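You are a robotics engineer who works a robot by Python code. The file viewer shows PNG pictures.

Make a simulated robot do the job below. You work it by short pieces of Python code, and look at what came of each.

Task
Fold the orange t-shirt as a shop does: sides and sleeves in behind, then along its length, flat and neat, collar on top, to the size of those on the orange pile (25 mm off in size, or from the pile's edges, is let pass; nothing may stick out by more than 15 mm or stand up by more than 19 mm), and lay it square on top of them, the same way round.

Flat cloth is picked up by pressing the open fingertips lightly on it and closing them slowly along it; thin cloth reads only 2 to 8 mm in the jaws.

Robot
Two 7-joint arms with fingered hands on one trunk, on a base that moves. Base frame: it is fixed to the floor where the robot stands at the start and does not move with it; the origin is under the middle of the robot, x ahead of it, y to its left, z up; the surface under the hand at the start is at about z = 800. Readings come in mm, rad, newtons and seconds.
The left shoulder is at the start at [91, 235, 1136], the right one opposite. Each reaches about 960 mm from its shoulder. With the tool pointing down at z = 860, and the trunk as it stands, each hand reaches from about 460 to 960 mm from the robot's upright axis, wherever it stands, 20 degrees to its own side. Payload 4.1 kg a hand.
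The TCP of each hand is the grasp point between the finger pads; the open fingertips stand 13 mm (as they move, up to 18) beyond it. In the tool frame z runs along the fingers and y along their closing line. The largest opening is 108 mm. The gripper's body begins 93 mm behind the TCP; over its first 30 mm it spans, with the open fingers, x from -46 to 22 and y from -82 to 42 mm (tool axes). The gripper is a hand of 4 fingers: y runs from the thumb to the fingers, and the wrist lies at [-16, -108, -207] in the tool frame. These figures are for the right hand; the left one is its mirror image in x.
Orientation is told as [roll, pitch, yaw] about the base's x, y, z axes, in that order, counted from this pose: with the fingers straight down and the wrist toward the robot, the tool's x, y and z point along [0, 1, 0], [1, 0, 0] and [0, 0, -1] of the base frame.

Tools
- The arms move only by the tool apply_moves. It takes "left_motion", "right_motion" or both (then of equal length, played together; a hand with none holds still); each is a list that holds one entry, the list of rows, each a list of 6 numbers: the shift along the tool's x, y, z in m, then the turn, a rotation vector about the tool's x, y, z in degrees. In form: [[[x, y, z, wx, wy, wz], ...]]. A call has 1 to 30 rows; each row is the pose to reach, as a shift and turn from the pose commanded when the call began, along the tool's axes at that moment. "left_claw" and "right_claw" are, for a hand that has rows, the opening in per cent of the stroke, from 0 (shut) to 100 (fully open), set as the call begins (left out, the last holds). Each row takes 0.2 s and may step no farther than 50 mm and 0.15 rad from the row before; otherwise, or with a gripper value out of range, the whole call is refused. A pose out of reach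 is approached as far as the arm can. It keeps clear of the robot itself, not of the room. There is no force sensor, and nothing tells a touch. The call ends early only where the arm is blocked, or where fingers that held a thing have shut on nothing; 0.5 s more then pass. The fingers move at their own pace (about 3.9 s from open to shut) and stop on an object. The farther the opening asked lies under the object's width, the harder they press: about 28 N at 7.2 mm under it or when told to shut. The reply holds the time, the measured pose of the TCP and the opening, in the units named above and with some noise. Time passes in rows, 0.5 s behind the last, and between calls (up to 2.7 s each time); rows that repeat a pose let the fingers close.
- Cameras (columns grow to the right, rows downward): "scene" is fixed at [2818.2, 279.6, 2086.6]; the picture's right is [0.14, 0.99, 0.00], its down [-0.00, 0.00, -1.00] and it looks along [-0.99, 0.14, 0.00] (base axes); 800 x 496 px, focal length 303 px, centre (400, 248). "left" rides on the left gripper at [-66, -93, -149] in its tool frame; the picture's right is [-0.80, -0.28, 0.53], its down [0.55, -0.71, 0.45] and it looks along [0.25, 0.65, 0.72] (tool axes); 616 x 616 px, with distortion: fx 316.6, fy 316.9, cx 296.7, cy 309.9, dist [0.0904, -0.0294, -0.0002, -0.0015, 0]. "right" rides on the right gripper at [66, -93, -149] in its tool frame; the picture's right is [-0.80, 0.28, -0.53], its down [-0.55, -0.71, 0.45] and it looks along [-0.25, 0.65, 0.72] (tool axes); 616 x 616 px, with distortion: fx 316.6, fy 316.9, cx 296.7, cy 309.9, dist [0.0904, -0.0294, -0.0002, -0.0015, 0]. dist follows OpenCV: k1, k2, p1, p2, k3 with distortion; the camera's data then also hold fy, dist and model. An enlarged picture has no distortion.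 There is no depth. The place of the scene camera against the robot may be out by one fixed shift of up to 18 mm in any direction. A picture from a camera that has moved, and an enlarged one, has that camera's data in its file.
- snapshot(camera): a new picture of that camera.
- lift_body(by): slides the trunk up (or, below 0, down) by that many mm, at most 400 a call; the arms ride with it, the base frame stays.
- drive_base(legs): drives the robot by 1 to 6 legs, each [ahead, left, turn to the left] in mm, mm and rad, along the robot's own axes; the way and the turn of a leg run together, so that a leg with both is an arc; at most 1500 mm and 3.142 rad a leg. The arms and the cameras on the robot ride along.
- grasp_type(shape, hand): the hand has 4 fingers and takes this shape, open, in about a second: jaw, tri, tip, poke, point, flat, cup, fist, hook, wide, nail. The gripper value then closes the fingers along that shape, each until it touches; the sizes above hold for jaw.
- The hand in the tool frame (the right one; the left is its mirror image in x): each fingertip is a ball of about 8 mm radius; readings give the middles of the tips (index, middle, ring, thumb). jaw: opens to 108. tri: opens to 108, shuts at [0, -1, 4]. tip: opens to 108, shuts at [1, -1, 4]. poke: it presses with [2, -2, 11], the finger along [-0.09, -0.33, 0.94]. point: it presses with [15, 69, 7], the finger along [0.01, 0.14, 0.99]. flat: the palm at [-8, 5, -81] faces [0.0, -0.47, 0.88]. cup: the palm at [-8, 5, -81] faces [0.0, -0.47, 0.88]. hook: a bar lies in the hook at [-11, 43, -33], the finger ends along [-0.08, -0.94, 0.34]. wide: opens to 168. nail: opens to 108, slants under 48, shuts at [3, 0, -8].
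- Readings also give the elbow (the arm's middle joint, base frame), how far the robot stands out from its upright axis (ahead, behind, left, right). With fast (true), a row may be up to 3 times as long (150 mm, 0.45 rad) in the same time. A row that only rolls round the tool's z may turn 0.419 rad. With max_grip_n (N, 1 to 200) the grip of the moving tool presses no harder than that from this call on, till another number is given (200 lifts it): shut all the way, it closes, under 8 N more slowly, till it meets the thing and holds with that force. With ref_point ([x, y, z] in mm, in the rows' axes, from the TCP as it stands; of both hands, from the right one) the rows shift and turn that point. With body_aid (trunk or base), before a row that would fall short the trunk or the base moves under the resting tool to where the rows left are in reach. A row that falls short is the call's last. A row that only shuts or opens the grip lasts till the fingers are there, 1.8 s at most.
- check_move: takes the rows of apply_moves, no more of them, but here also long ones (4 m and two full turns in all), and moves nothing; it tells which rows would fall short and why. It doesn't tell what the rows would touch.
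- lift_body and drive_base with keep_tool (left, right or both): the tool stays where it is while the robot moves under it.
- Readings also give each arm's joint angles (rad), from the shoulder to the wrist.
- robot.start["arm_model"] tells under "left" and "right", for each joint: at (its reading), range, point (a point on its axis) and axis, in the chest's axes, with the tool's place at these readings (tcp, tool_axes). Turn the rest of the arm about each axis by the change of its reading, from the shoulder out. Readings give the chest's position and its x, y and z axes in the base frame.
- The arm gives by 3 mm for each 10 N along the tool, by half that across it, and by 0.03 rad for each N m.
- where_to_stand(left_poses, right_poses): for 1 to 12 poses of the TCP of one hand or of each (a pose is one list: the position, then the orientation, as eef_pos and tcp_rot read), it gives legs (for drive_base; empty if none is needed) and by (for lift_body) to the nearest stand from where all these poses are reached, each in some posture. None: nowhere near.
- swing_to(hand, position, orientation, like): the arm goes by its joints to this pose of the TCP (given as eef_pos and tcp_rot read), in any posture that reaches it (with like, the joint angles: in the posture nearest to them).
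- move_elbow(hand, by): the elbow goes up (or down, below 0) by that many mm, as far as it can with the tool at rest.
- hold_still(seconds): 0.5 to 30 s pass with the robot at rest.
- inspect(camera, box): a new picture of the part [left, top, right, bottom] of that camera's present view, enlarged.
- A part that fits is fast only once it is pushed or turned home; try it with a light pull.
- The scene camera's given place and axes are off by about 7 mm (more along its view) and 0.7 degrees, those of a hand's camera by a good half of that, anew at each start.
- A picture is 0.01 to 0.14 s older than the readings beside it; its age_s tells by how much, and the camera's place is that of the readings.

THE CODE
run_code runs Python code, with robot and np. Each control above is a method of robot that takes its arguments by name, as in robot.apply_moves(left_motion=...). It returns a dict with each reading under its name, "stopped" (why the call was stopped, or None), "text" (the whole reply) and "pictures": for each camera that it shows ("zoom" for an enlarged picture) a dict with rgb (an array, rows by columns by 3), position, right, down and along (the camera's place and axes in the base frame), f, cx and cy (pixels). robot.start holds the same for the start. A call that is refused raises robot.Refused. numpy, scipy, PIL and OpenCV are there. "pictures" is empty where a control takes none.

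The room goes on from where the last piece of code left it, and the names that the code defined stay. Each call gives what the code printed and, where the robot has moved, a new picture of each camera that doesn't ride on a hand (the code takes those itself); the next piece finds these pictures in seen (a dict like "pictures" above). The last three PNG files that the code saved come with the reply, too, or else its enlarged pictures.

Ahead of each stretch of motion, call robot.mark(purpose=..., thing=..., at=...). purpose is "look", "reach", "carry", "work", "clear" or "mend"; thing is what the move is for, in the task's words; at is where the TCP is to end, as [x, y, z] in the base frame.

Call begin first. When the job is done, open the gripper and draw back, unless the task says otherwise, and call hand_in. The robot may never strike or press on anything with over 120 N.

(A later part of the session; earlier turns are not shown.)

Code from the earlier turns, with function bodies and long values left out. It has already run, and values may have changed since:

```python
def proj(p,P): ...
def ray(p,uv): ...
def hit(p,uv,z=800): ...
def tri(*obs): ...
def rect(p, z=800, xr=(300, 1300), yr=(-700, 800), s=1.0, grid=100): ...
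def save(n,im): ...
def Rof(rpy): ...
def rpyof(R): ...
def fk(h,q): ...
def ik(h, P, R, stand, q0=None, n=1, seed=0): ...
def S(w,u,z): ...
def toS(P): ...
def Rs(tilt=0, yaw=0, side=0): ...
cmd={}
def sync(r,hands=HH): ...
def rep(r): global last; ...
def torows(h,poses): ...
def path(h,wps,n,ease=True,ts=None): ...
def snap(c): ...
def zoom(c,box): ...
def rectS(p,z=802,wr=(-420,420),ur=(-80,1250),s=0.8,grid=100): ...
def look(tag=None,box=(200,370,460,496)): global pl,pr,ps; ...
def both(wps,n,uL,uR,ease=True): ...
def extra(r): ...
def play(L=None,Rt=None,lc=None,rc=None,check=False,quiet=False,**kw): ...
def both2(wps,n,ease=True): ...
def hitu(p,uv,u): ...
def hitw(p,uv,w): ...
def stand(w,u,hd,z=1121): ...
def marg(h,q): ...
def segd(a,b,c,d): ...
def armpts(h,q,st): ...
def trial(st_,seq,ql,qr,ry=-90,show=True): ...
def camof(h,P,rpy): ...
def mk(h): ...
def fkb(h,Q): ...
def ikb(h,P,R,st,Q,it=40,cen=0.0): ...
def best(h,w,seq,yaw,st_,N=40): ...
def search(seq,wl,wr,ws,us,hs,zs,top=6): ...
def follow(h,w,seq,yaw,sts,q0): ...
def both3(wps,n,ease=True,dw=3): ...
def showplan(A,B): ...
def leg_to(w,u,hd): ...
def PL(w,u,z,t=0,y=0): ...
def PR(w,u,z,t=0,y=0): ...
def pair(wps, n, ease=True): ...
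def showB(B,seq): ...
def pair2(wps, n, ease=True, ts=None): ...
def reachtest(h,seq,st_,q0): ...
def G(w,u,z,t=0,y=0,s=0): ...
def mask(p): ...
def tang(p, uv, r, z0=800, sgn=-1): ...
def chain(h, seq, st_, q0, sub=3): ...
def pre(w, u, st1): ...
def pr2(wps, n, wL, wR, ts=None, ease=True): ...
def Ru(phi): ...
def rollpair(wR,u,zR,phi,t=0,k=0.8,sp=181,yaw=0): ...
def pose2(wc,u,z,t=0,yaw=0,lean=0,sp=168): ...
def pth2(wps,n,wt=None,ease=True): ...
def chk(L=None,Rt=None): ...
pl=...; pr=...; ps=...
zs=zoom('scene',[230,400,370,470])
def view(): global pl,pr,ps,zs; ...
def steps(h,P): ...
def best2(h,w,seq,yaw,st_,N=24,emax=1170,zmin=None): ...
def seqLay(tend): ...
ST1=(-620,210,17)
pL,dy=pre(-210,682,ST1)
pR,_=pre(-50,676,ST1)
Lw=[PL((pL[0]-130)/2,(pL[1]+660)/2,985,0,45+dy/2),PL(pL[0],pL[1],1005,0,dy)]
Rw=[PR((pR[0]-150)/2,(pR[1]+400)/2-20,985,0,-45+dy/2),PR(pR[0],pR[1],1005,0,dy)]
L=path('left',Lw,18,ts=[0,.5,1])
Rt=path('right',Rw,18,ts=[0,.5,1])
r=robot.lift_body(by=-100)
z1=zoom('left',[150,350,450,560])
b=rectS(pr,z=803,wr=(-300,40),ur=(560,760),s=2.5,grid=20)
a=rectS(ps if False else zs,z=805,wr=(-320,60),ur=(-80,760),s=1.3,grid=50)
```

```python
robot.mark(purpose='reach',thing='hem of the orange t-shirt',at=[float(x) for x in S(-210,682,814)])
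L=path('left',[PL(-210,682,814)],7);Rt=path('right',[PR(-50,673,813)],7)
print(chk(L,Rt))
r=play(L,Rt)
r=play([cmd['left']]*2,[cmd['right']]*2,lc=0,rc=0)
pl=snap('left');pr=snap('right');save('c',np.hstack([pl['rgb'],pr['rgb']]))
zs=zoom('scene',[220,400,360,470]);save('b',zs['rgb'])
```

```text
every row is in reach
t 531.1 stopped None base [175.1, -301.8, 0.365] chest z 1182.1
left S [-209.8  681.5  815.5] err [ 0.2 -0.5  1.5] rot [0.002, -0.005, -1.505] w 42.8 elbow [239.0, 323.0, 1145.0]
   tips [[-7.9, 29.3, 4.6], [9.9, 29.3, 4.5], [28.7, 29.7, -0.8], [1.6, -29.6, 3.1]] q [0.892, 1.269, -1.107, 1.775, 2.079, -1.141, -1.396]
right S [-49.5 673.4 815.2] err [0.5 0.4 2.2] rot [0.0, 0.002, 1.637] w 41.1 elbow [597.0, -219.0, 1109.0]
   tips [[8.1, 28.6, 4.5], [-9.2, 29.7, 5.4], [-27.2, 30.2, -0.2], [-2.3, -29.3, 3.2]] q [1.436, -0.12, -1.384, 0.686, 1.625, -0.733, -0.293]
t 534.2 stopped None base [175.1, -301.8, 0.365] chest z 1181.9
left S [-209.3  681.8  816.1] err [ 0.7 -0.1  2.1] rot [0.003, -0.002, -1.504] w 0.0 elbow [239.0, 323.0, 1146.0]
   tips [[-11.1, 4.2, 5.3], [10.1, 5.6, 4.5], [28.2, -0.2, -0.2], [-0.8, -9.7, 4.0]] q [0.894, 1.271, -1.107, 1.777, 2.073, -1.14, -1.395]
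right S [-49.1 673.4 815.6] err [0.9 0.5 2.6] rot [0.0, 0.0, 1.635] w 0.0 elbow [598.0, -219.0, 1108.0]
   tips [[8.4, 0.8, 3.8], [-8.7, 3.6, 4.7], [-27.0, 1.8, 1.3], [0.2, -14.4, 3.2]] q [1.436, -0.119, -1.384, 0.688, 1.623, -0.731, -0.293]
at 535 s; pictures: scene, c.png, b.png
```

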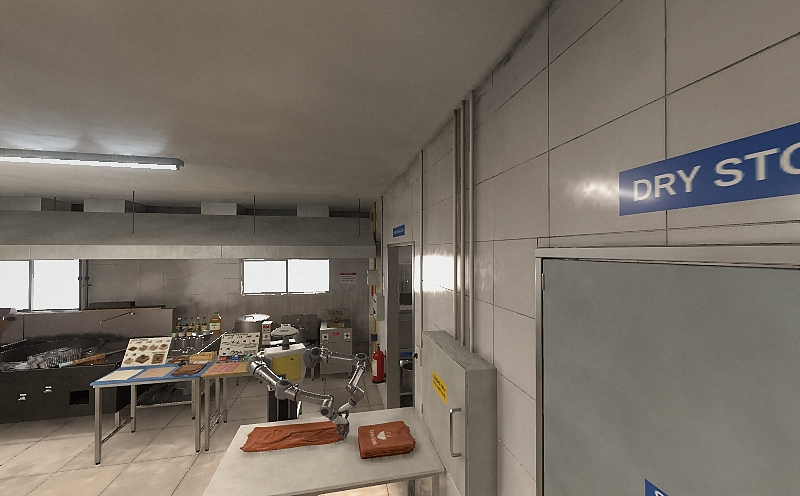

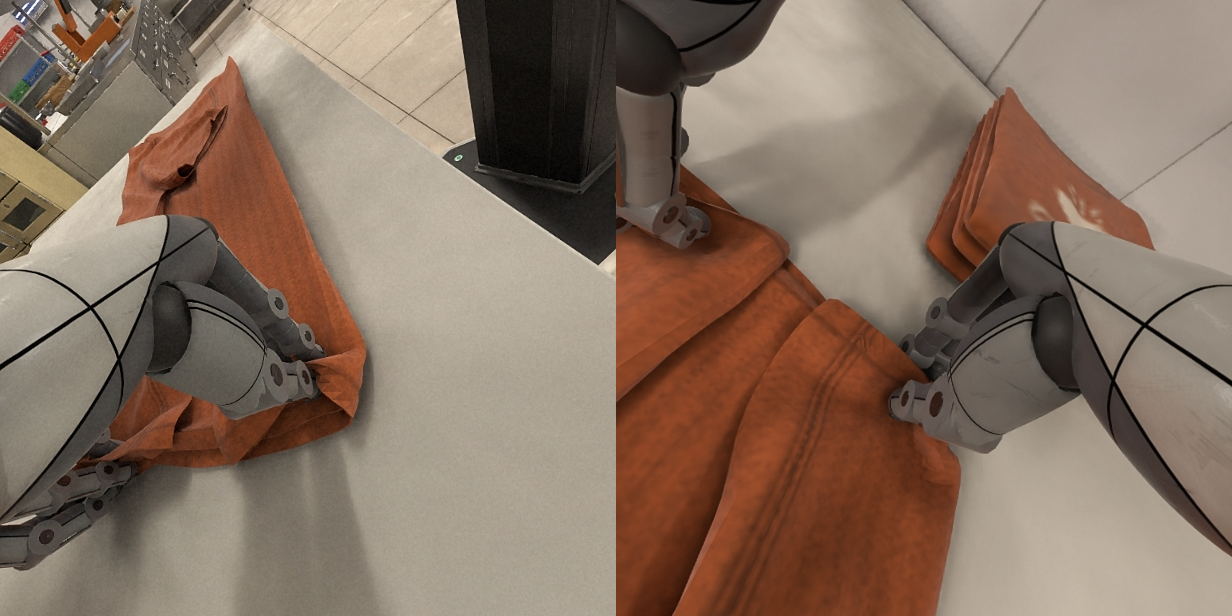

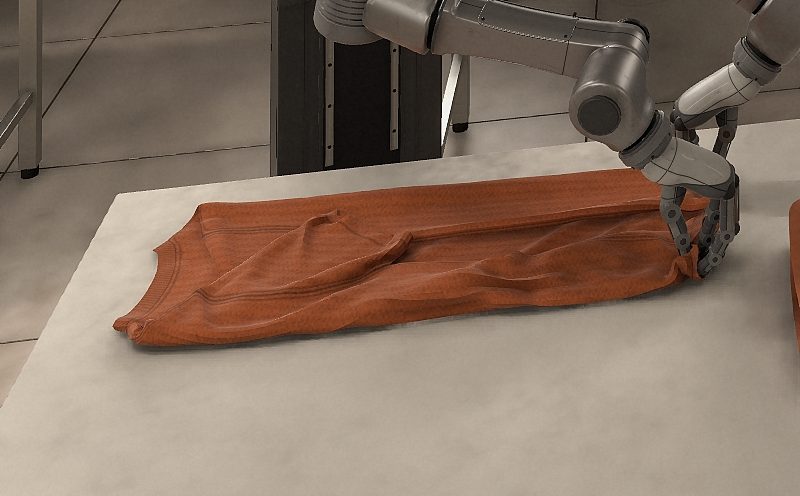

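```python
robot.mark(purpose='work',thing='fold the orange t-shirt along its length, hem to the shoulders',at=[float(x) for x in S(-225,92,843)])
wL,wR=-210,-50
L=path('left',[PL(wL-1,660,875,3),PL(wL-4,590,950,8)],9);Rt=path('right',[PR(wR+1,653,875,3),PR(wR-1,586,950,8)],9)
print(chk(L,Rt))
r=play(L,Rt)
pl=snap('left');pr=snap('right');save('c',np.hstack([pl['rgb'],pr['rgb']]))
zs=zoom('scene',[220,390,360,470]);save('b',zs['rgb'])
a=rectS(zs,z=805,wr=(-320,60),ur=(-80,760),s=1.3,grid=50);save('a',a)
```

```text
every row is in reach
t 537.3 stopped None base [175.1, -301.8, 0.365] chest z 1180.9
left S [-213.8  590.5  949.4] err [ 0.1  0.5 -0.6] rot [0.004, 0.134, -1.503] w 0.0 elbow [252.0, 323.0, 1215.0]
   tips [[-11.1, 5.0, 5.2], [10.1, 5.6, 4.5], [28.2, -0.2, -0.2], [-1.1, -8.8, 3.7]] q [1.15, 1.34, -1.093, 2.166, 1.981, -1.162, -0.881]
right S [-50.5 585.5 948.8] err [ 0.5 -0.4 -1.2] rot [-0.003, -0.134, 1.63] w 0.0 elbow [707.0, -370.0, 1187.0]
   tips [[8.4, 0.8, 3.8], [-10.5, 4.1, 4.9], [-27.1, 0.8, 1.1], [0.2, -14.4, 3.2]] q [1.511, 0.412, -1.429, 1.525, 1.384, -0.635, 0.229]
at 538 s; pictures: scene, c.png, b.png, a.png
```

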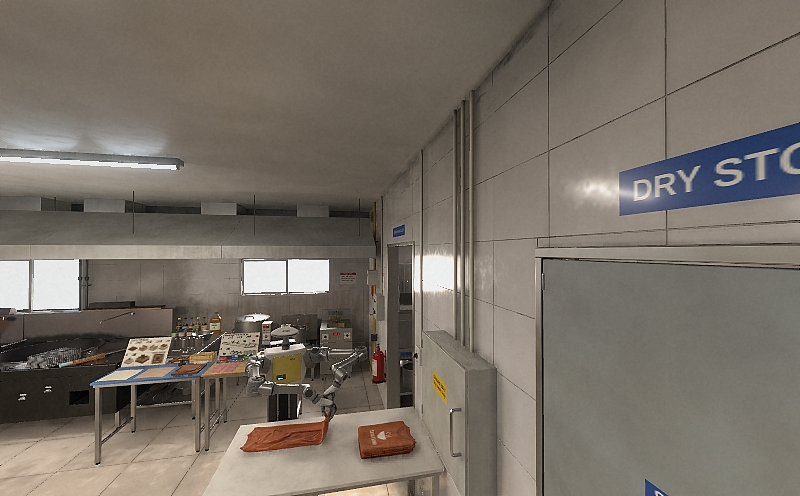

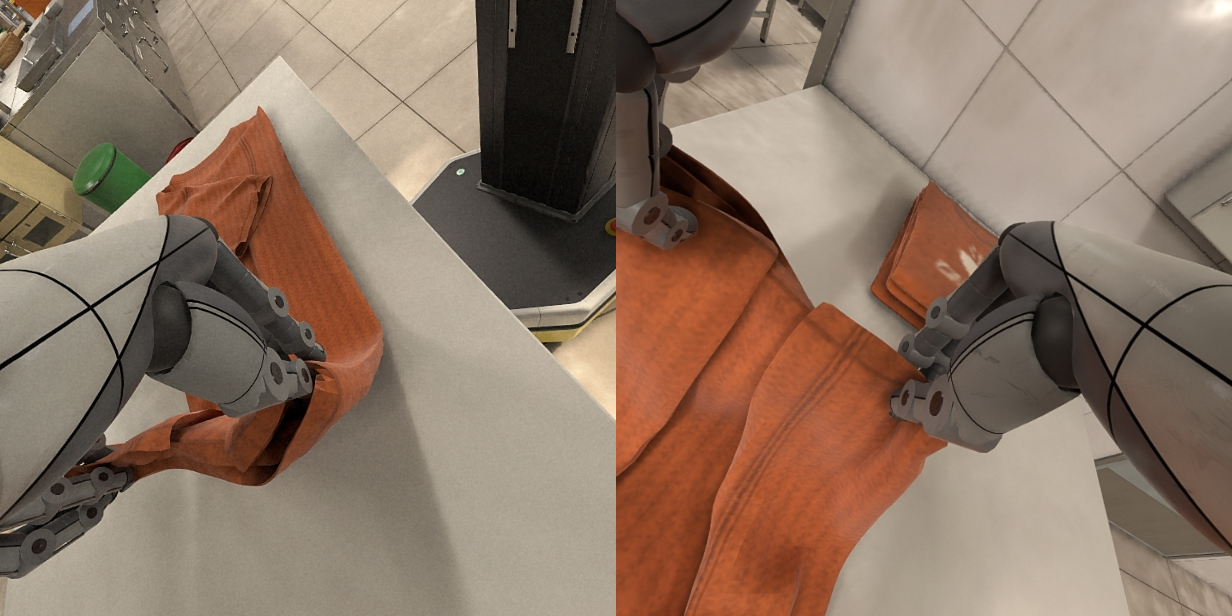

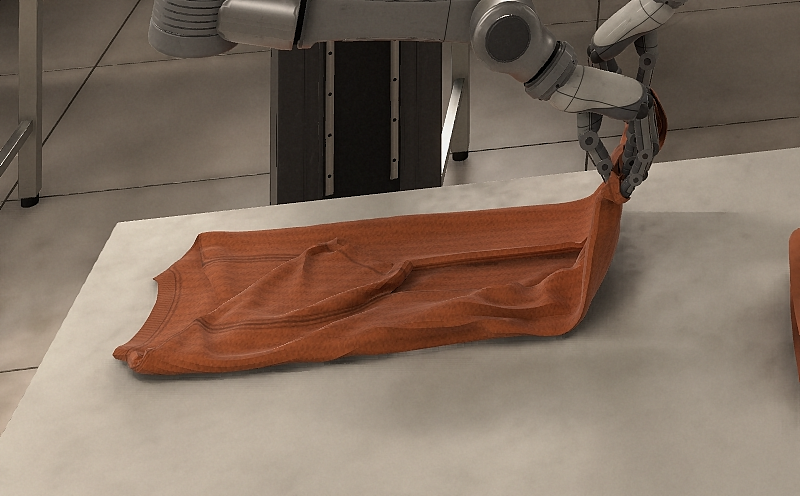

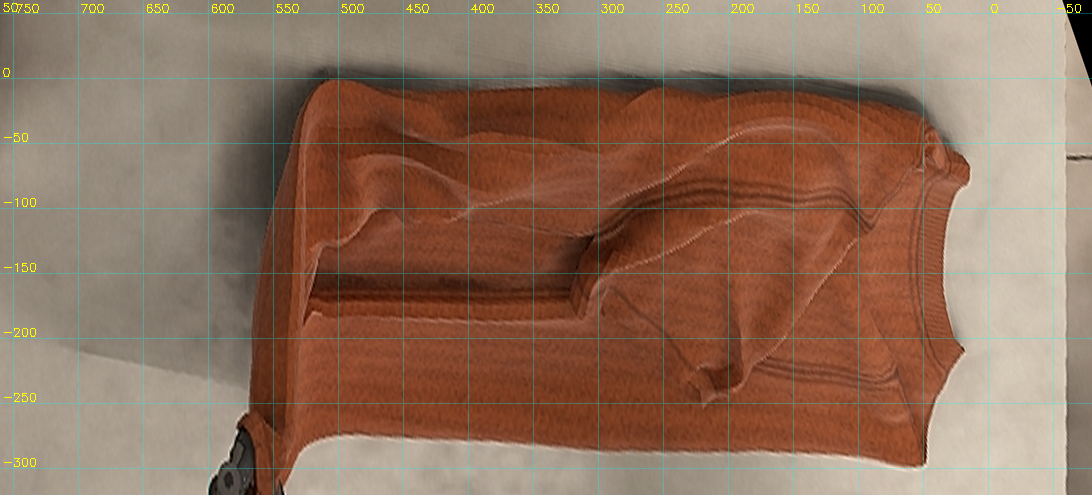

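```python
z1=zoom('left',[170,300,400,510]);save('a',z1['rgb'])
z2=zoom('right',[0,120,240,360]);save('b',z2['rgb'])
z3=zoom('scene',[305,395,350,450]);save('c',z3['rgb'])
```

```text
at 538 s; pictures: a.png, b.png, c.png
```

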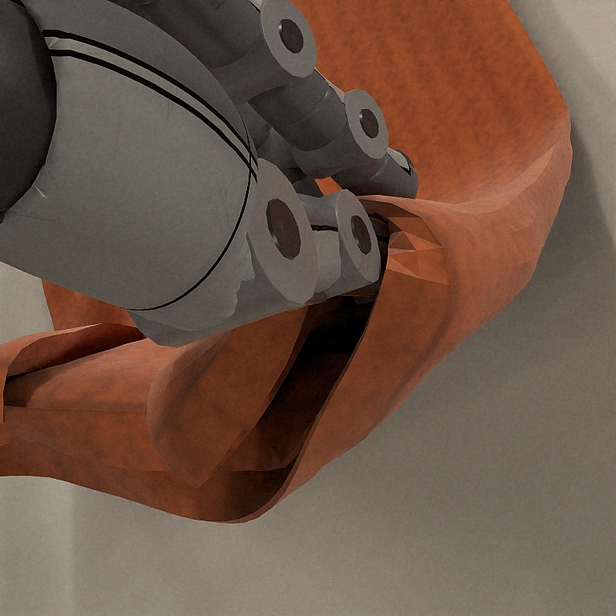

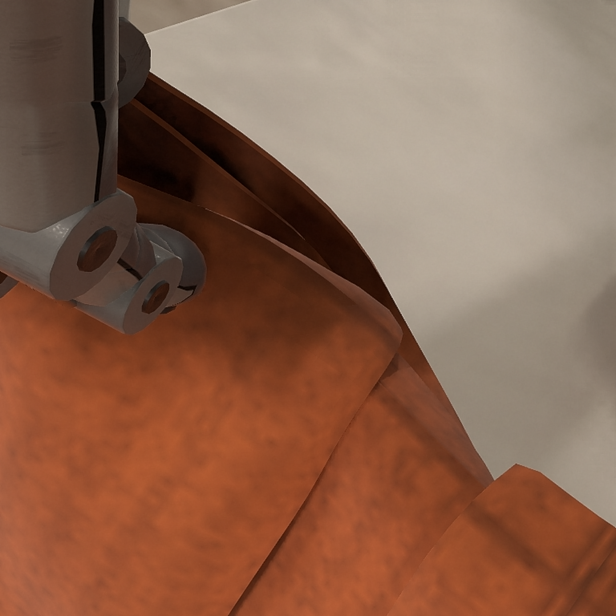

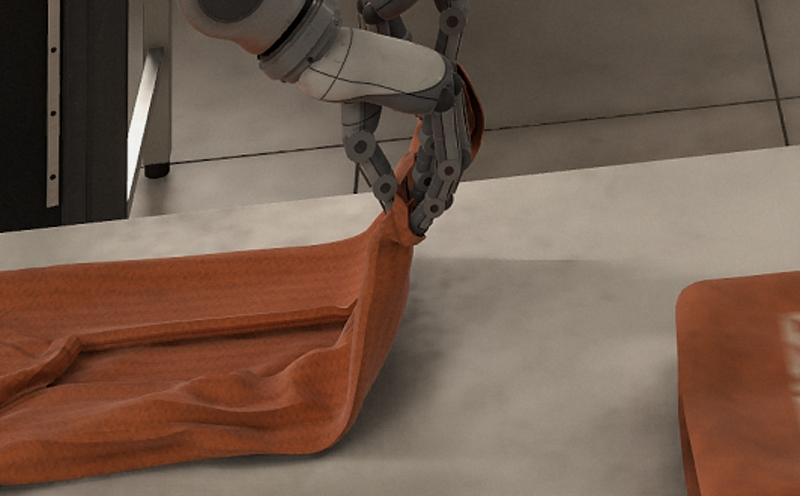

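```python
Lw=[PL(-217,515,1002,12),PL(-223,385,1040,22),PL(-230,240,990,31),PL(-234,140,900,35)]
Rw=[PR(-53,513,1002,13),PR(-58,385,1040,25),PR(-63,240,990,37),PR(-67,140,900,43)]
ts=[0,.18,.44,.73,1]
L=path('left',Lw,20,ts=ts);Rt=path('right',Rw,20,ts=ts)
print(steps('left',L),steps('right',Rt));c=chk(L,Rt);print(c)
if c.startswith('every'):
    r=play(L,Rt)
    pl=snap('left');pr=snap('right');save('c',np.hstack([pl['rgb'],pr['rgb']]))
    zs=zoom('scene',[210,390,330,465]);save('b',zs['rgb'])
    a=rectS(zs,z=808,wr=(-340,60),ur=(-80,500),s=1.6,grid=50);save('a',a)
```

```text
(np.float64(35.1), np.float64(0.042)) (np.float64(35.1), np.float64(0.051))
every row is in reach
t 542.8 stopped None base [175.1, -301.8, 0.365] chest z 1180.9
left S [-233.3  139.9  899.4] err [ 0.7 -0.1 -0.6] rot [0.003, 0.606, -1.503] w 0.0 elbow [562.0, -40.1, 1207.0]
   tips [[-11.1, 5.0, 5.2], [10.1, 5.6, 4.5], [28.2, -0.2, -0.2], [-1.1, -8.8, 3.7]] q [1.669, 0.077, -1.485, 1.932, 1.494, -1.311, 0.318]
right S [-66.7 139.5 898.8] err [ 0.4 -0.5 -1.2] rot [0.0, -0.75, 1.632] w 0.0 elbow [526.0, -801.0, 1044.0]
   tips [[10.3, 1.8, 3.9], [-10.1, 4.5, 6.1], [-27.1, 0.8, 1.1], [0.4, -14.0, 2.9]] q [0.208, 1.203, -0.358, 2.016, 2.449, -0.695, -1.316]
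at 543 s; pictures: scene, c.png, b.png, a.png
```

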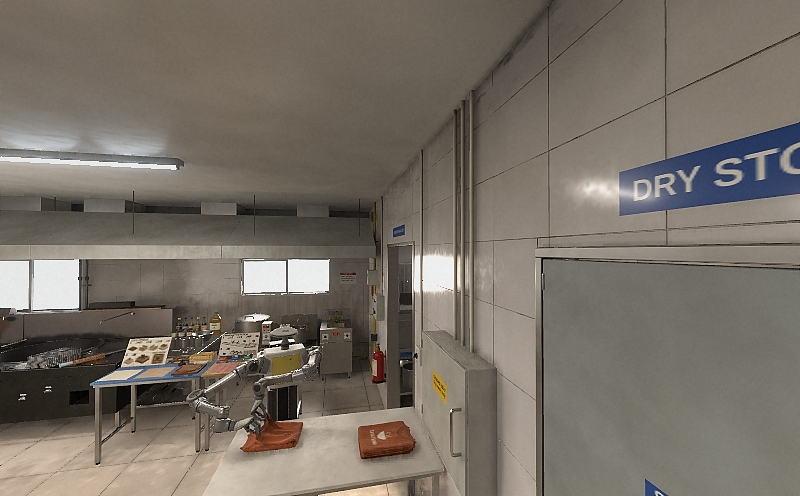

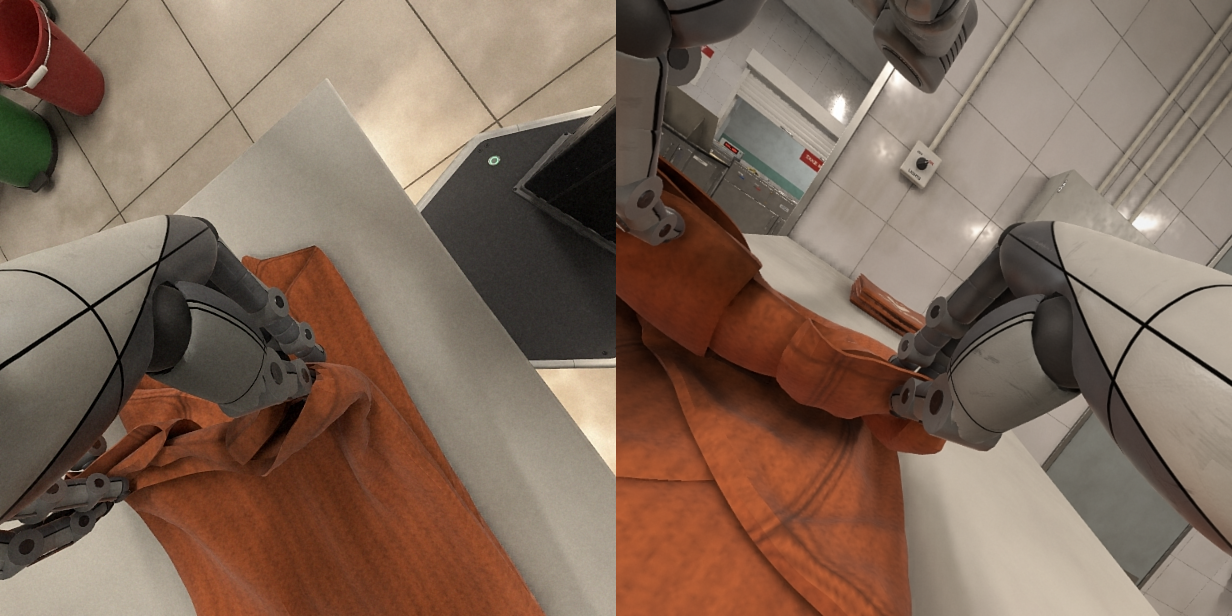

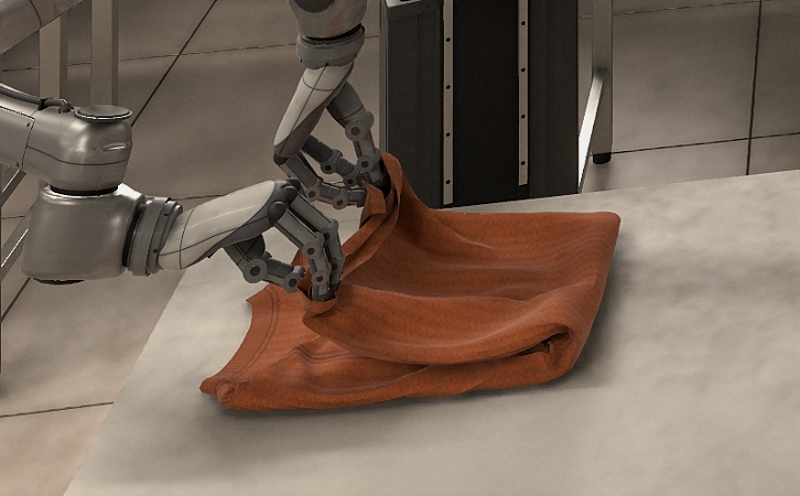

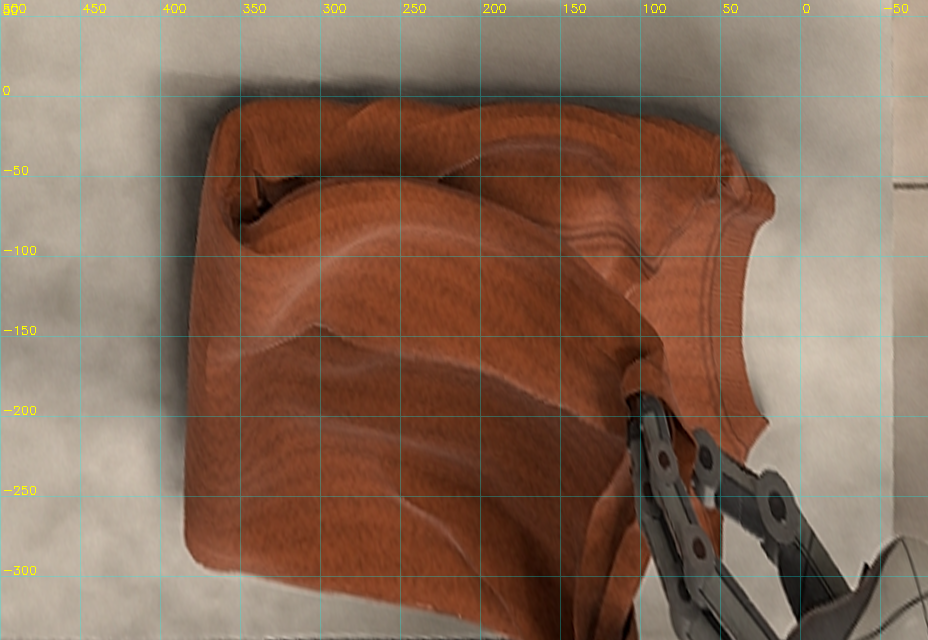

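```python
robot.mark(purpose='work',thing='fold the orange t-shirt along its length, hem to the shoulders',at=[float(x) for x in S(-236,62,846)])
Lw=[PL(-236,95,864,35),PL(-237,60,846,35)]
Rw=[PR(-67,97,864,44),PR(-67,66,846,45)]
L=path('left',Lw,8);Rt=path('right',Rw,8)
print(steps('left',L),steps('right',Rt));c=chk(L,Rt);print(c)
if c.startswith('every'):
    r=play(L,Rt)
    pl=snap('left');pr=snap('right');save('c',np.hstack([pl['rgb'],pr['rgb']]))
    zs=zoom('scene',[210,390,330,465]);save('b',zs['rgb'])
    a=rectS(zs,z=808,wr=(-340,60),ur=(-80,500),s=1.6,grid=50);b=rectS(pl,z=820,wr=(-340,60),ur=(-80,500),s=1.6,grid=50);save('a',np.vstack([a,b]))
```

```text
(np.float64(15.3), np.float64(0.0)) (np.float64(14.6), np.float64(0.006))
every row is in reach
t 545.2 stopped None base [175.1, -301.8, 0.365] chest z 1181.5
left S [-235.8   60.   845.6] err [ 1.2  0.  -0.4] rot [0.002, 0.607, -1.503] w 0.0 elbow [554.0, -122.0, 1159.0]
   tips [[-11.1, 5.0, 5.2], [10.1, 5.6, 4.5], [28.2, -0.2, -0.2], [-1.1, -8.8, 3.7]] q [1.614, -0.166, -1.531, 1.662, 1.433, -1.297, 0.284]
right S [-66.5  65.4 845.5] err [ 0.5 -0.6 -0.5] rot [-0.003, -0.789, 1.634] w 0.0 elbow [479.0, -806.0, 1003.0]
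   tips [[10.3, 1.8, 3.9], [-10.1, 4.5, 6.1], [-27.1, 0.8, 1.1], [0.4, -14.0, 2.9]] q [0.024, 1.096, -0.175, 1.817, 2.491, -0.967, -1.503]
at 546 s; pictures: scene, c.png, b.png, a.png
```

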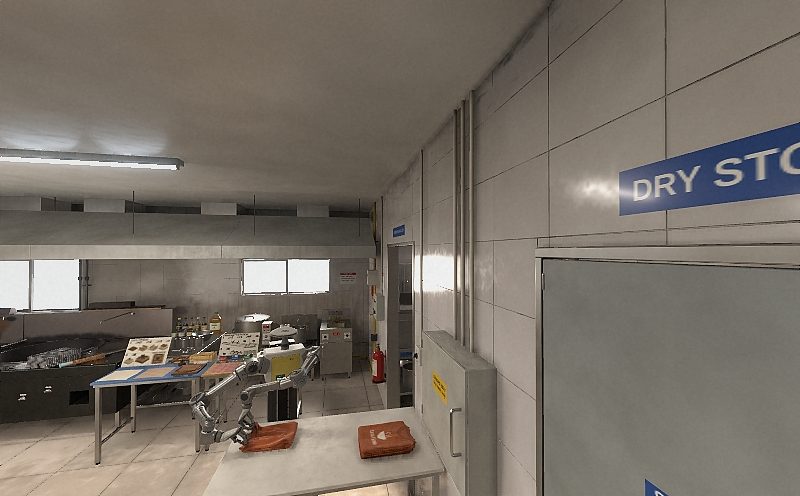

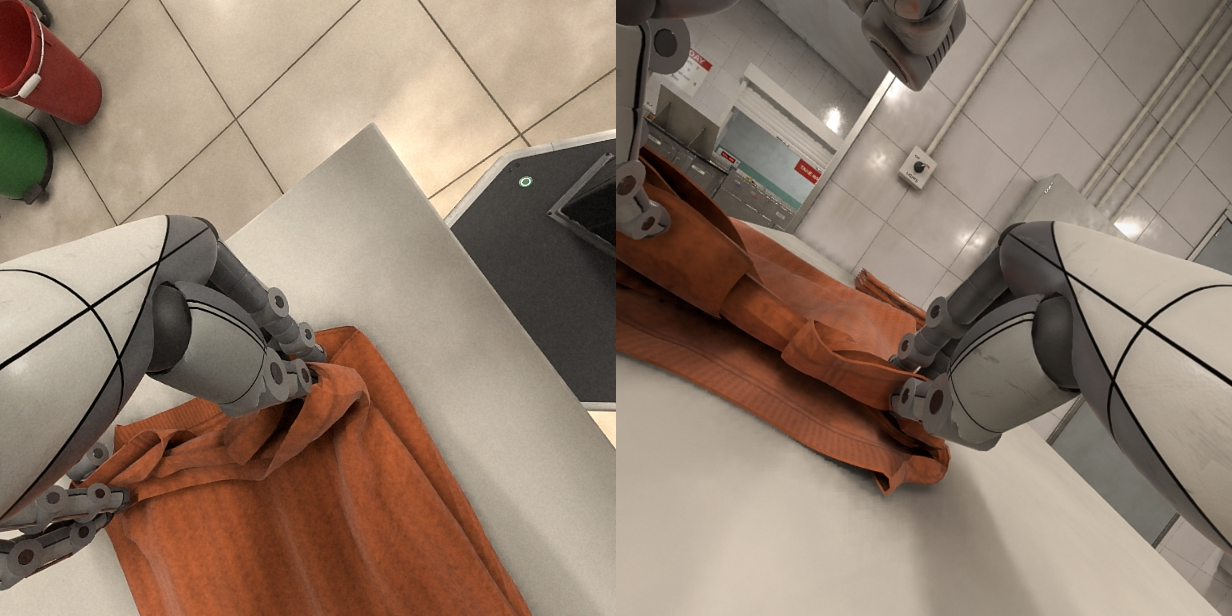

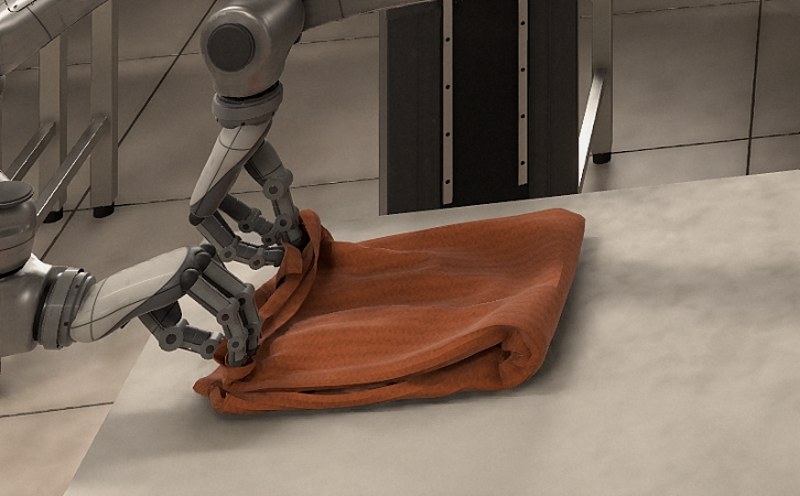

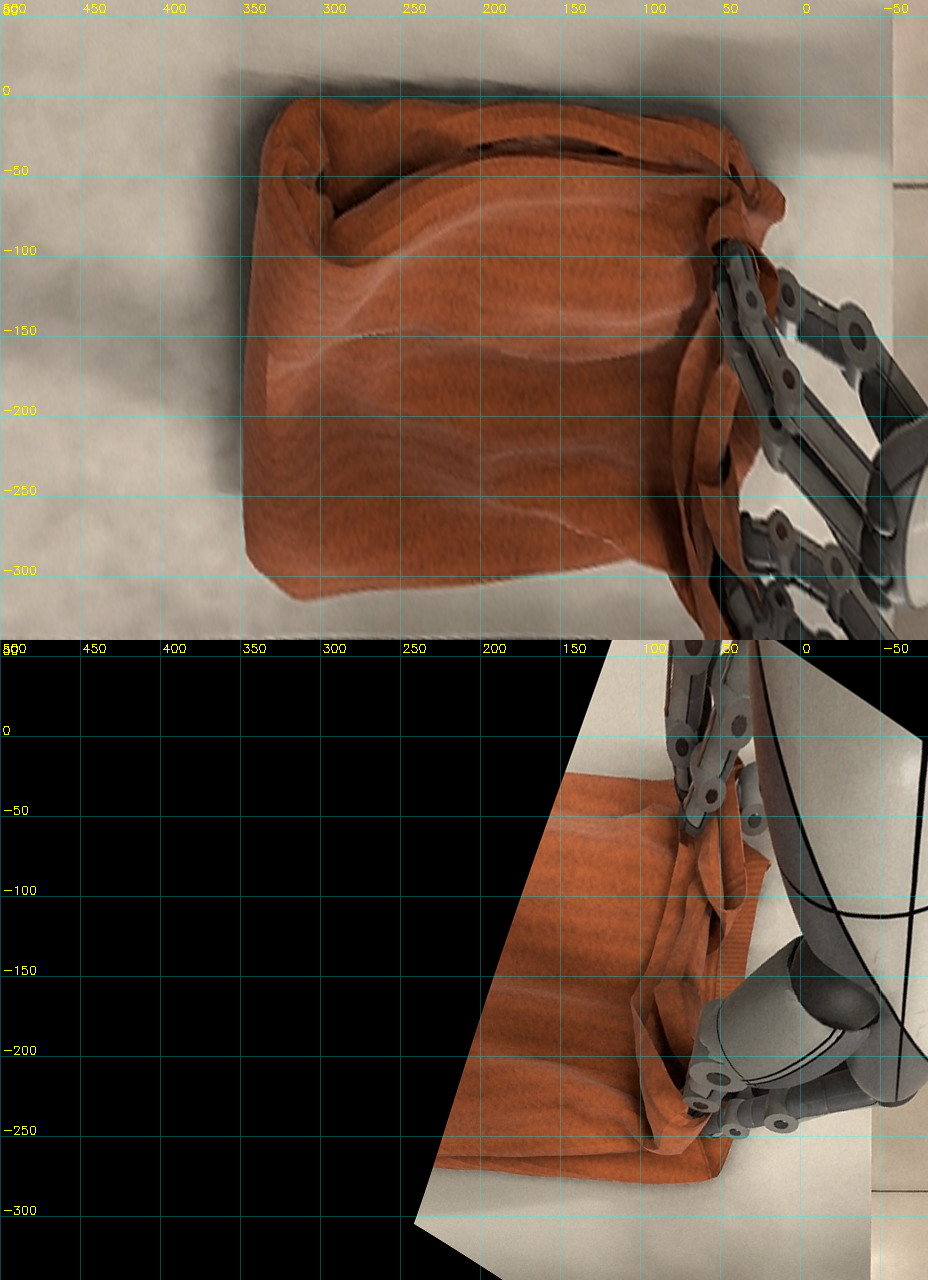

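```python
robot.mark(purpose='mend',thing='orange t-shirt: peel the hem half up so the fold rolls back',at=[float(x) for x in S(-228,400,1090)])
Lw=[PL(-236,110,900,35),PL(-233,200,1005,30),PL(-230,295,1090,24),PL(-227,400,1092,20)]
Rw=[PR(-67,112,900,43),PR(-65,200,1005,36),PR(-62,295,1090,28),PR(-58,400,1092,22)]
L=path('left',Lw,18);Rt=path('right',Rw,18)
print(steps('left',L),steps('right',Rt));c=chk(L,Rt);print(c)
if c.startswith('every'):
    r=play(L,Rt)
    pl=snap('left');pr=snap('right');save('c',np.hstack([pl['rgb'],pr['rgb']]))
    zs=zoom('scene',[215,375,350,460]);save('b',zs['rgb'])
    a=rectS(zs,z=808,wr=(-340,60),ur=(-80,500),s=1.6,grid=50);save('a',a)
```

```text
(np.float64(34.1), np.float64(0.025)) (np.float64(34.1), np.float64(0.034))
every row is in reach
t 550.2 stopped None base [175.1, -301.8, 0.365] chest z 1180.7
left S [-226.7  400.6 1091.6] err [ 0.2  0.6 -0.4] rot [0.0, 0.351, -1.503] w 0.0 elbow [401.0, 244.0, 1296.0]
   tips [[-11.1, 5.0, 5.2], [10.1, 5.6, 4.5], [28.2, -0.2, -0.2], [-1.1, -8.8, 3.7]] q [1.618, 0.977, -1.061, 2.323, 1.977, -1.34, -0.147]
right S [ -58.   400.2 1091.5] err [-0.   0.2 -0.5] rot [-0.002, -0.389, 1.637] w 0.0 elbow [712.0, -595.0, 1189.0]
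   tips [[10.3, 1.8, 3.9], [-10.1, 4.5, 6.1], [-27.1, 0.8, 1.1], [0.4, -14.0, 2.9]] q [1.285, 0.963, -1.025, 2.112, 1.438, -0.677, 0.195]
at 551 s; pictures: scene, c.png, b.png, a.png
```

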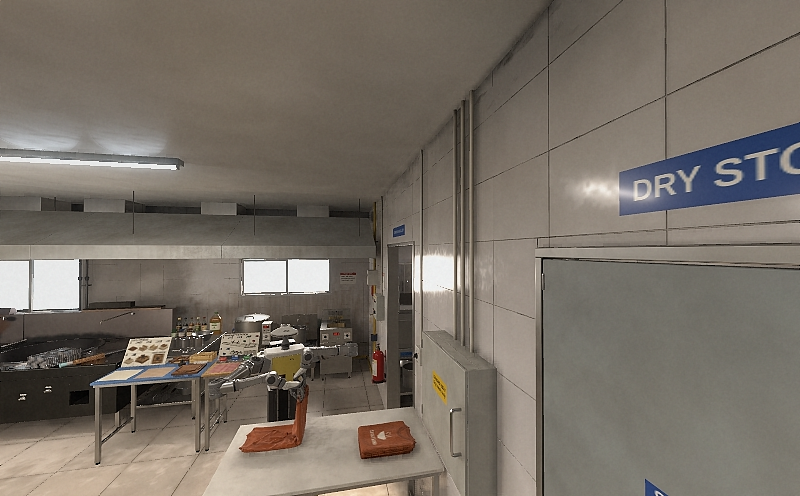

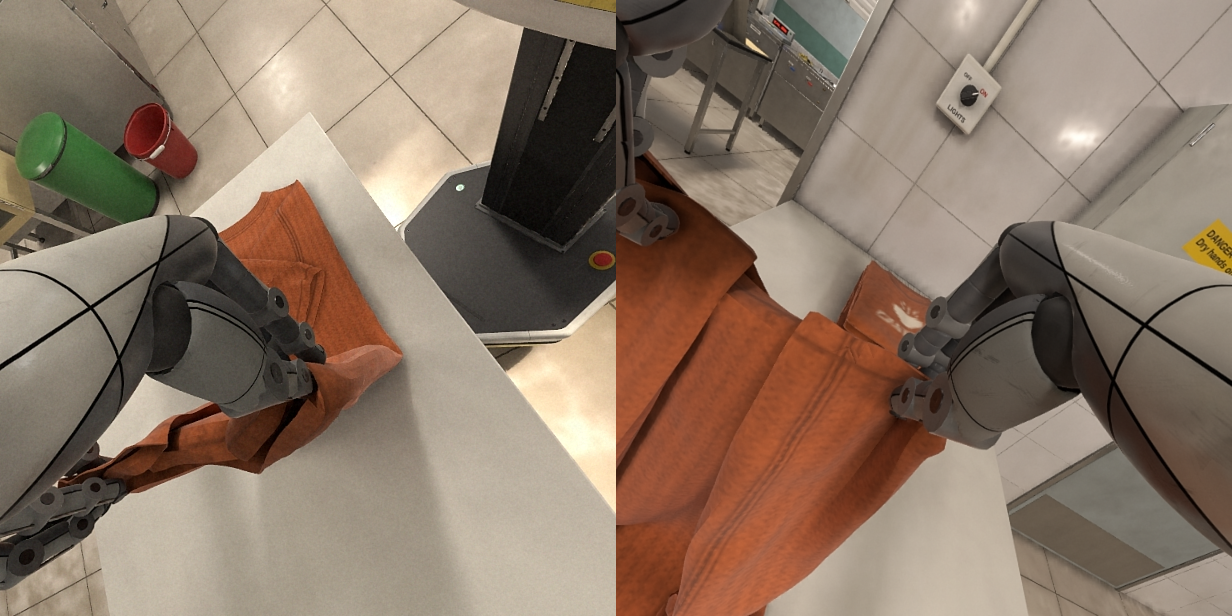

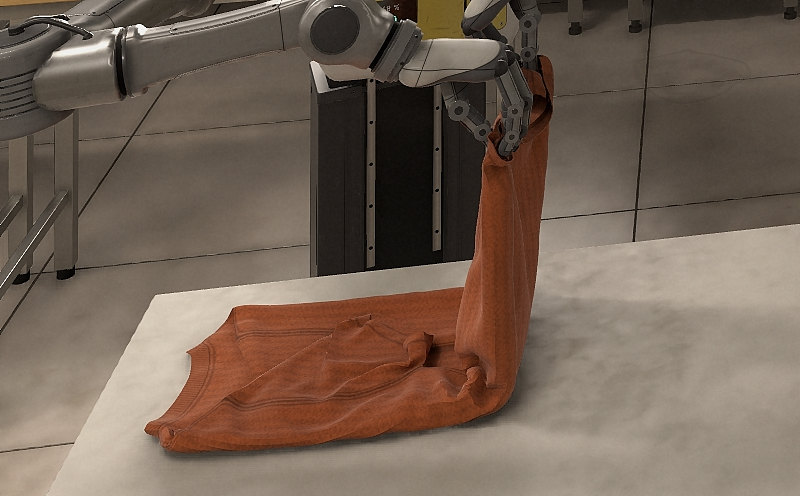

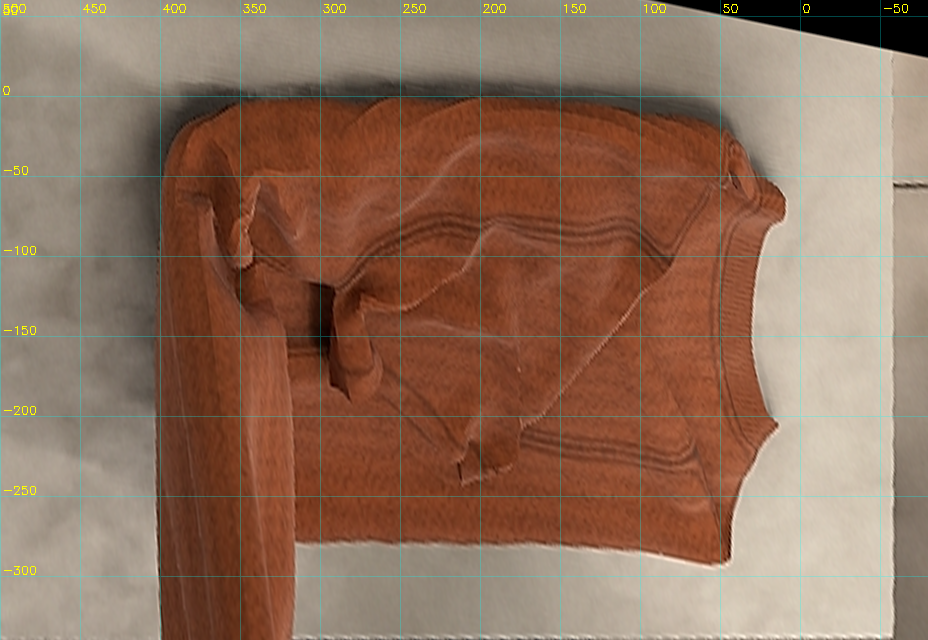

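```python
z1=zoom('scene',[270,420,310,452]);save('a',z1['rgb'])
z2=zoom('left',[200,220,420,400]);save('b',z2['rgb'])
z3=zoom('right',[0,300,330,616]);save('c',z3['rgb'])
```

```text
at 551 s; pictures: a.png, b.png, c.png
```

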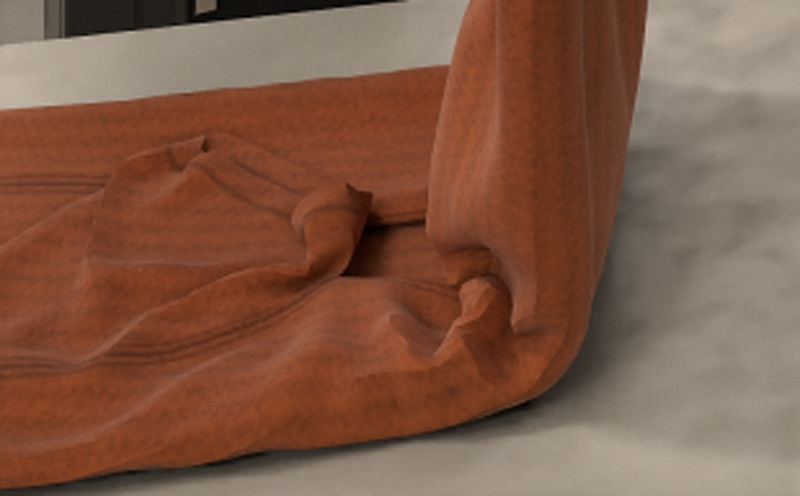

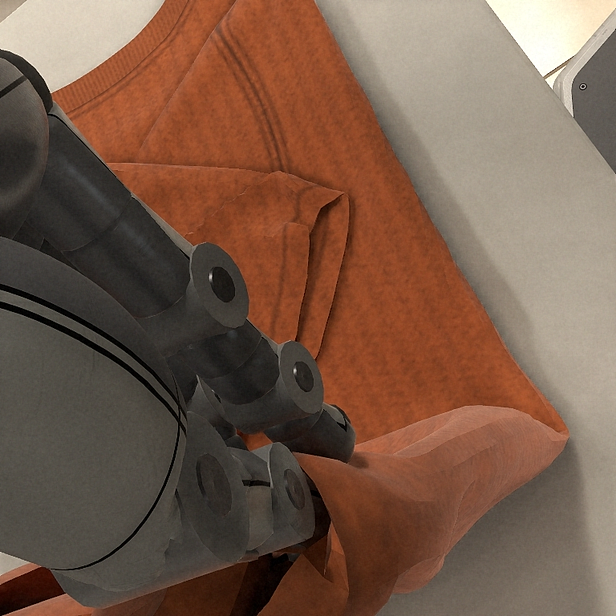

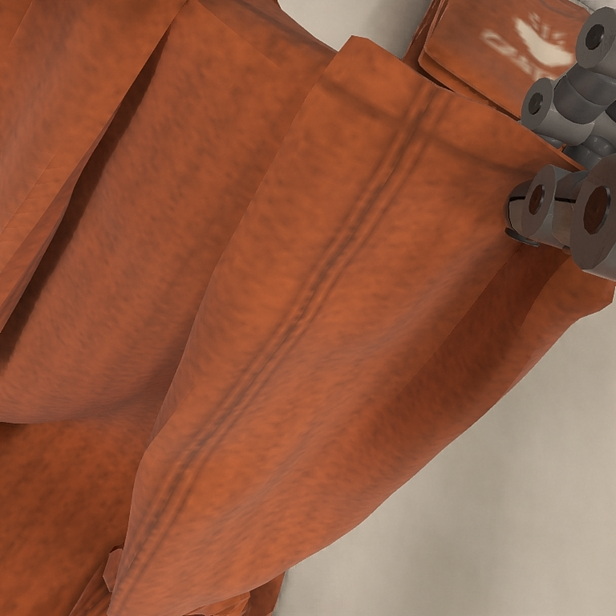

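```python
robot.mark(purpose='mend',thing='orange t-shirt: lay the hem back to draw the slack far flap taut',at=[float(x) for x in S(-212,686,826)])
Lw=[PL(-222,520,1000,12),PL(-217,605,935,7),PL(-213,662,870,3),PL(-212,686,826,0)]
Rw=[PR(-55,518,1000,12),PR(-52,602,935,7),PR(-50,658,870,3),PR(-49,684,830,0)]
L=path('left',Lw,18);Rt=path('right',Rw,18)
print(steps('left',L),steps('right',Rt));c=chk(L,Rt);print(c)
if c.startswith('every'):
    r=play(L,Rt)
    pl=snap('left');pr=snap('right');save('c',np.hstack([pl['rgb'],pr['rgb']]))
    zs=zoom('scene',[220,400,360,470]);save('b',zs['rgb'])
    a=rectS(zs,z=808,wr=(-340,60),ur=(-80,760),s=1.3,grid=50);save('a',a)
```

```text
(np.float64(28.5), np.float64(0.024)) (np.float64(28.6), np.float64(0.03))
every row is in reach
t 556.6 stopped None base [175.1, -301.8, 0.365] chest z 1180.5
left S [-211.9  685.6  825.6] err [ 0.2 -0.4 -0.4] rot [0.004, -0.002, -1.504] w 0.0 elbow [234.0, 325.0, 1154.0]
   tips [[-11.1, 5.0, 5.2], [10.7, 5.2, 3.9], [28.2, -0.2, -0.2], [0.1, -8.8, 4.2]] q [0.911, 1.297, -1.112, 1.798, 2.093, -1.143, -1.391]
right S [-47.1 686.9 829.5] err [ 1.7  3.  -0.5] rot [0.003, 0.0, 1.635] w 0.0 elbow [578.0, -199.0, 1117.0]
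   tips [[10.3, 1.8, 3.9], [-10.1, 4.5, 6.1], [-27.1, 0.8, 1.1], [0.4, -14.0, 2.9]] q [1.477, -0.185, -1.328, 0.552, 1.672, -0.773, -0.38]
at 557 s; pictures: scene, c.png, b.png, a.png
```

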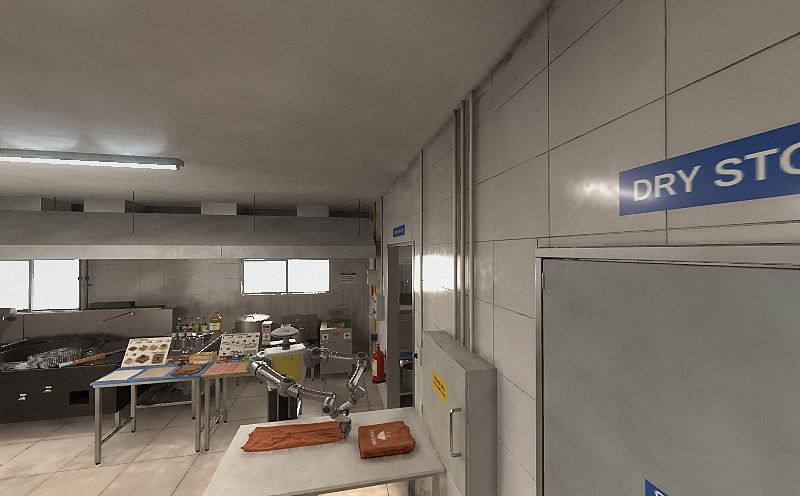

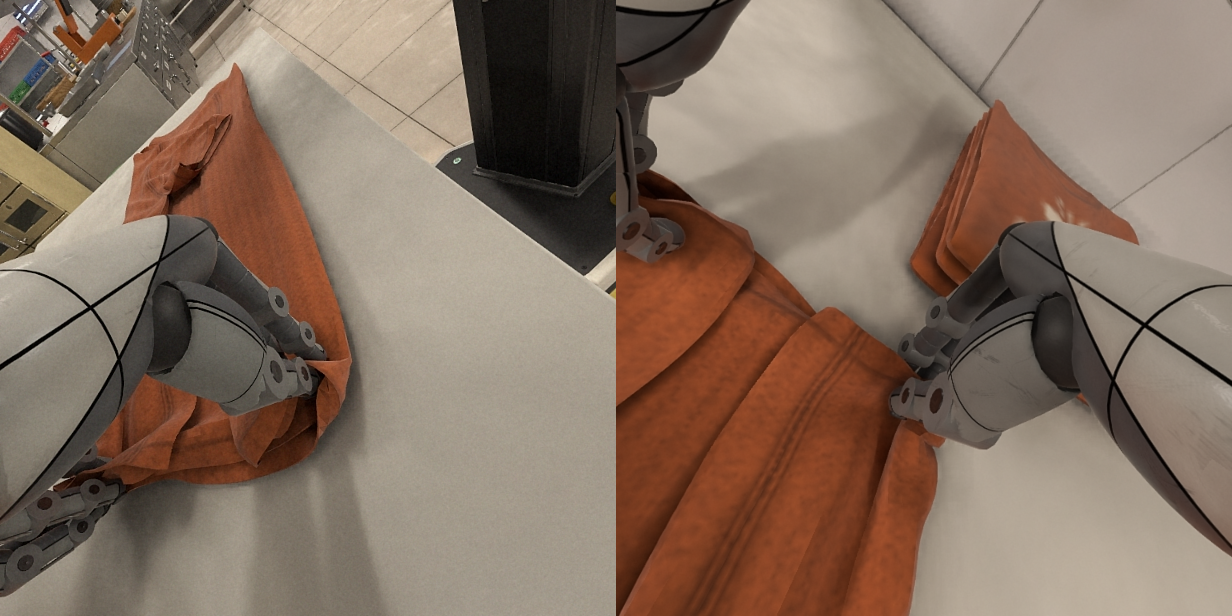

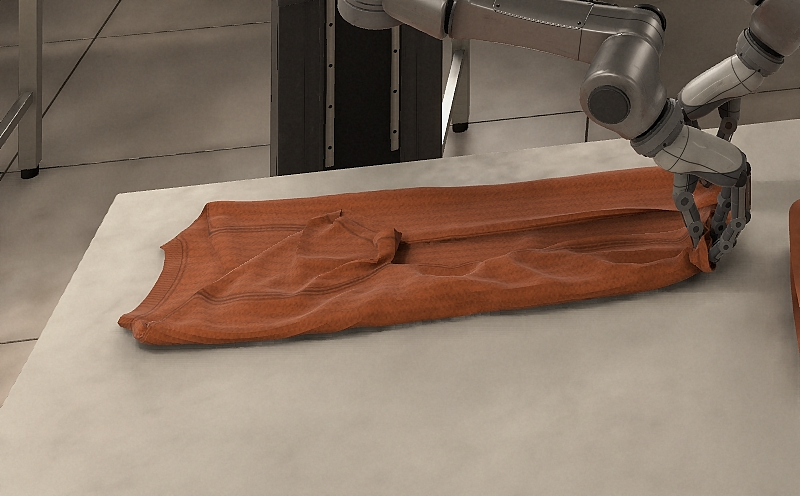

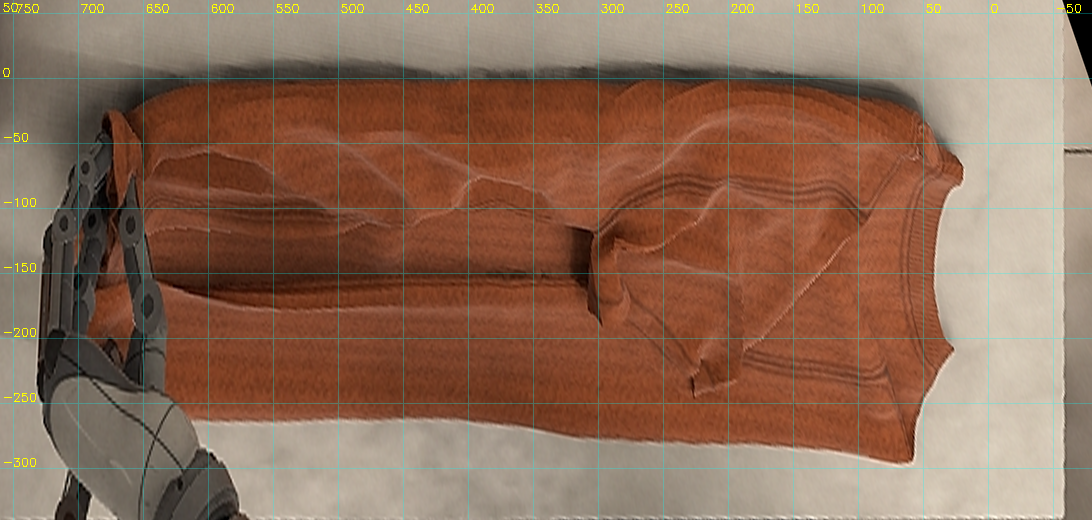

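```python
robot.mark(purpose='mend',thing='orange t-shirt: smooth the sleeve corner and far flap toward the hem',at=[float(x) for x in S(-120,245,890)])
Rt=[PR(-49,685,831,0),PR(-49,687,833,0),PR(-49,690,836,0),PR(-49,693,840,0),PR(-49,694,848,0)]
r=play(None,Rt,rc=36,quiet=True)
Rt=path('right',[PR(-50,680,890,0),PR(-75,480,915,0),PR(-115,245,895,0)],18)
print(steps('right',Rt));c=chk(None,Rt);print(c)
if c.startswith('every'):
    r=play(None,Rt,rc=10)
    view()
```

```text
MSG ["right hand out of reach, approached as far as the arm can: row 3 (row 3: the arm would meet the robot's body; short by 5.0 mm and 0.0 rad)"]
OFF right 16.5 0.003
(np.float64(39.8), np.float64(0.0))
every row is in reach
t 562.7 stopped None base [175.1, -301.8, 0.365] chest z 1181.4
left S [-211.9  685.6  825.6] err [ 0.2 -0.4 -0.4] rot [0.004, -0.002, -1.504] w 0.0 elbow [234.0, 325.0, 1154.0]
   tips [[-11.1, 5.0, 5.2], [10.7, 5.2, 3.9], [28.2, -0.2, -0.2], [0.1, -8.8, 4.2]] q [0.908, 1.295, -1.11, 1.789, 2.094, -1.145, -1.4]
right S [-114.3  236.4  878.8] err [  1.2  -8.6 -16.2] rot [0.003, -0.002, 1.635] w 10.5 elbow [679.0, -675.0, 1208.0]
   tips [[8.8, 12.9, 3.6], [-9.9, 12.6, 3.4], [-26.8, 13.1, -0.1], [0.1, -13.1, 3.4]] q [1.29, 1.203, -1.646, 2.342, 1.066, -0.553, 0.319]
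OFF right 18.4 0.004
at 563 s; pictures: scene, a.png, c.png, b.png
```

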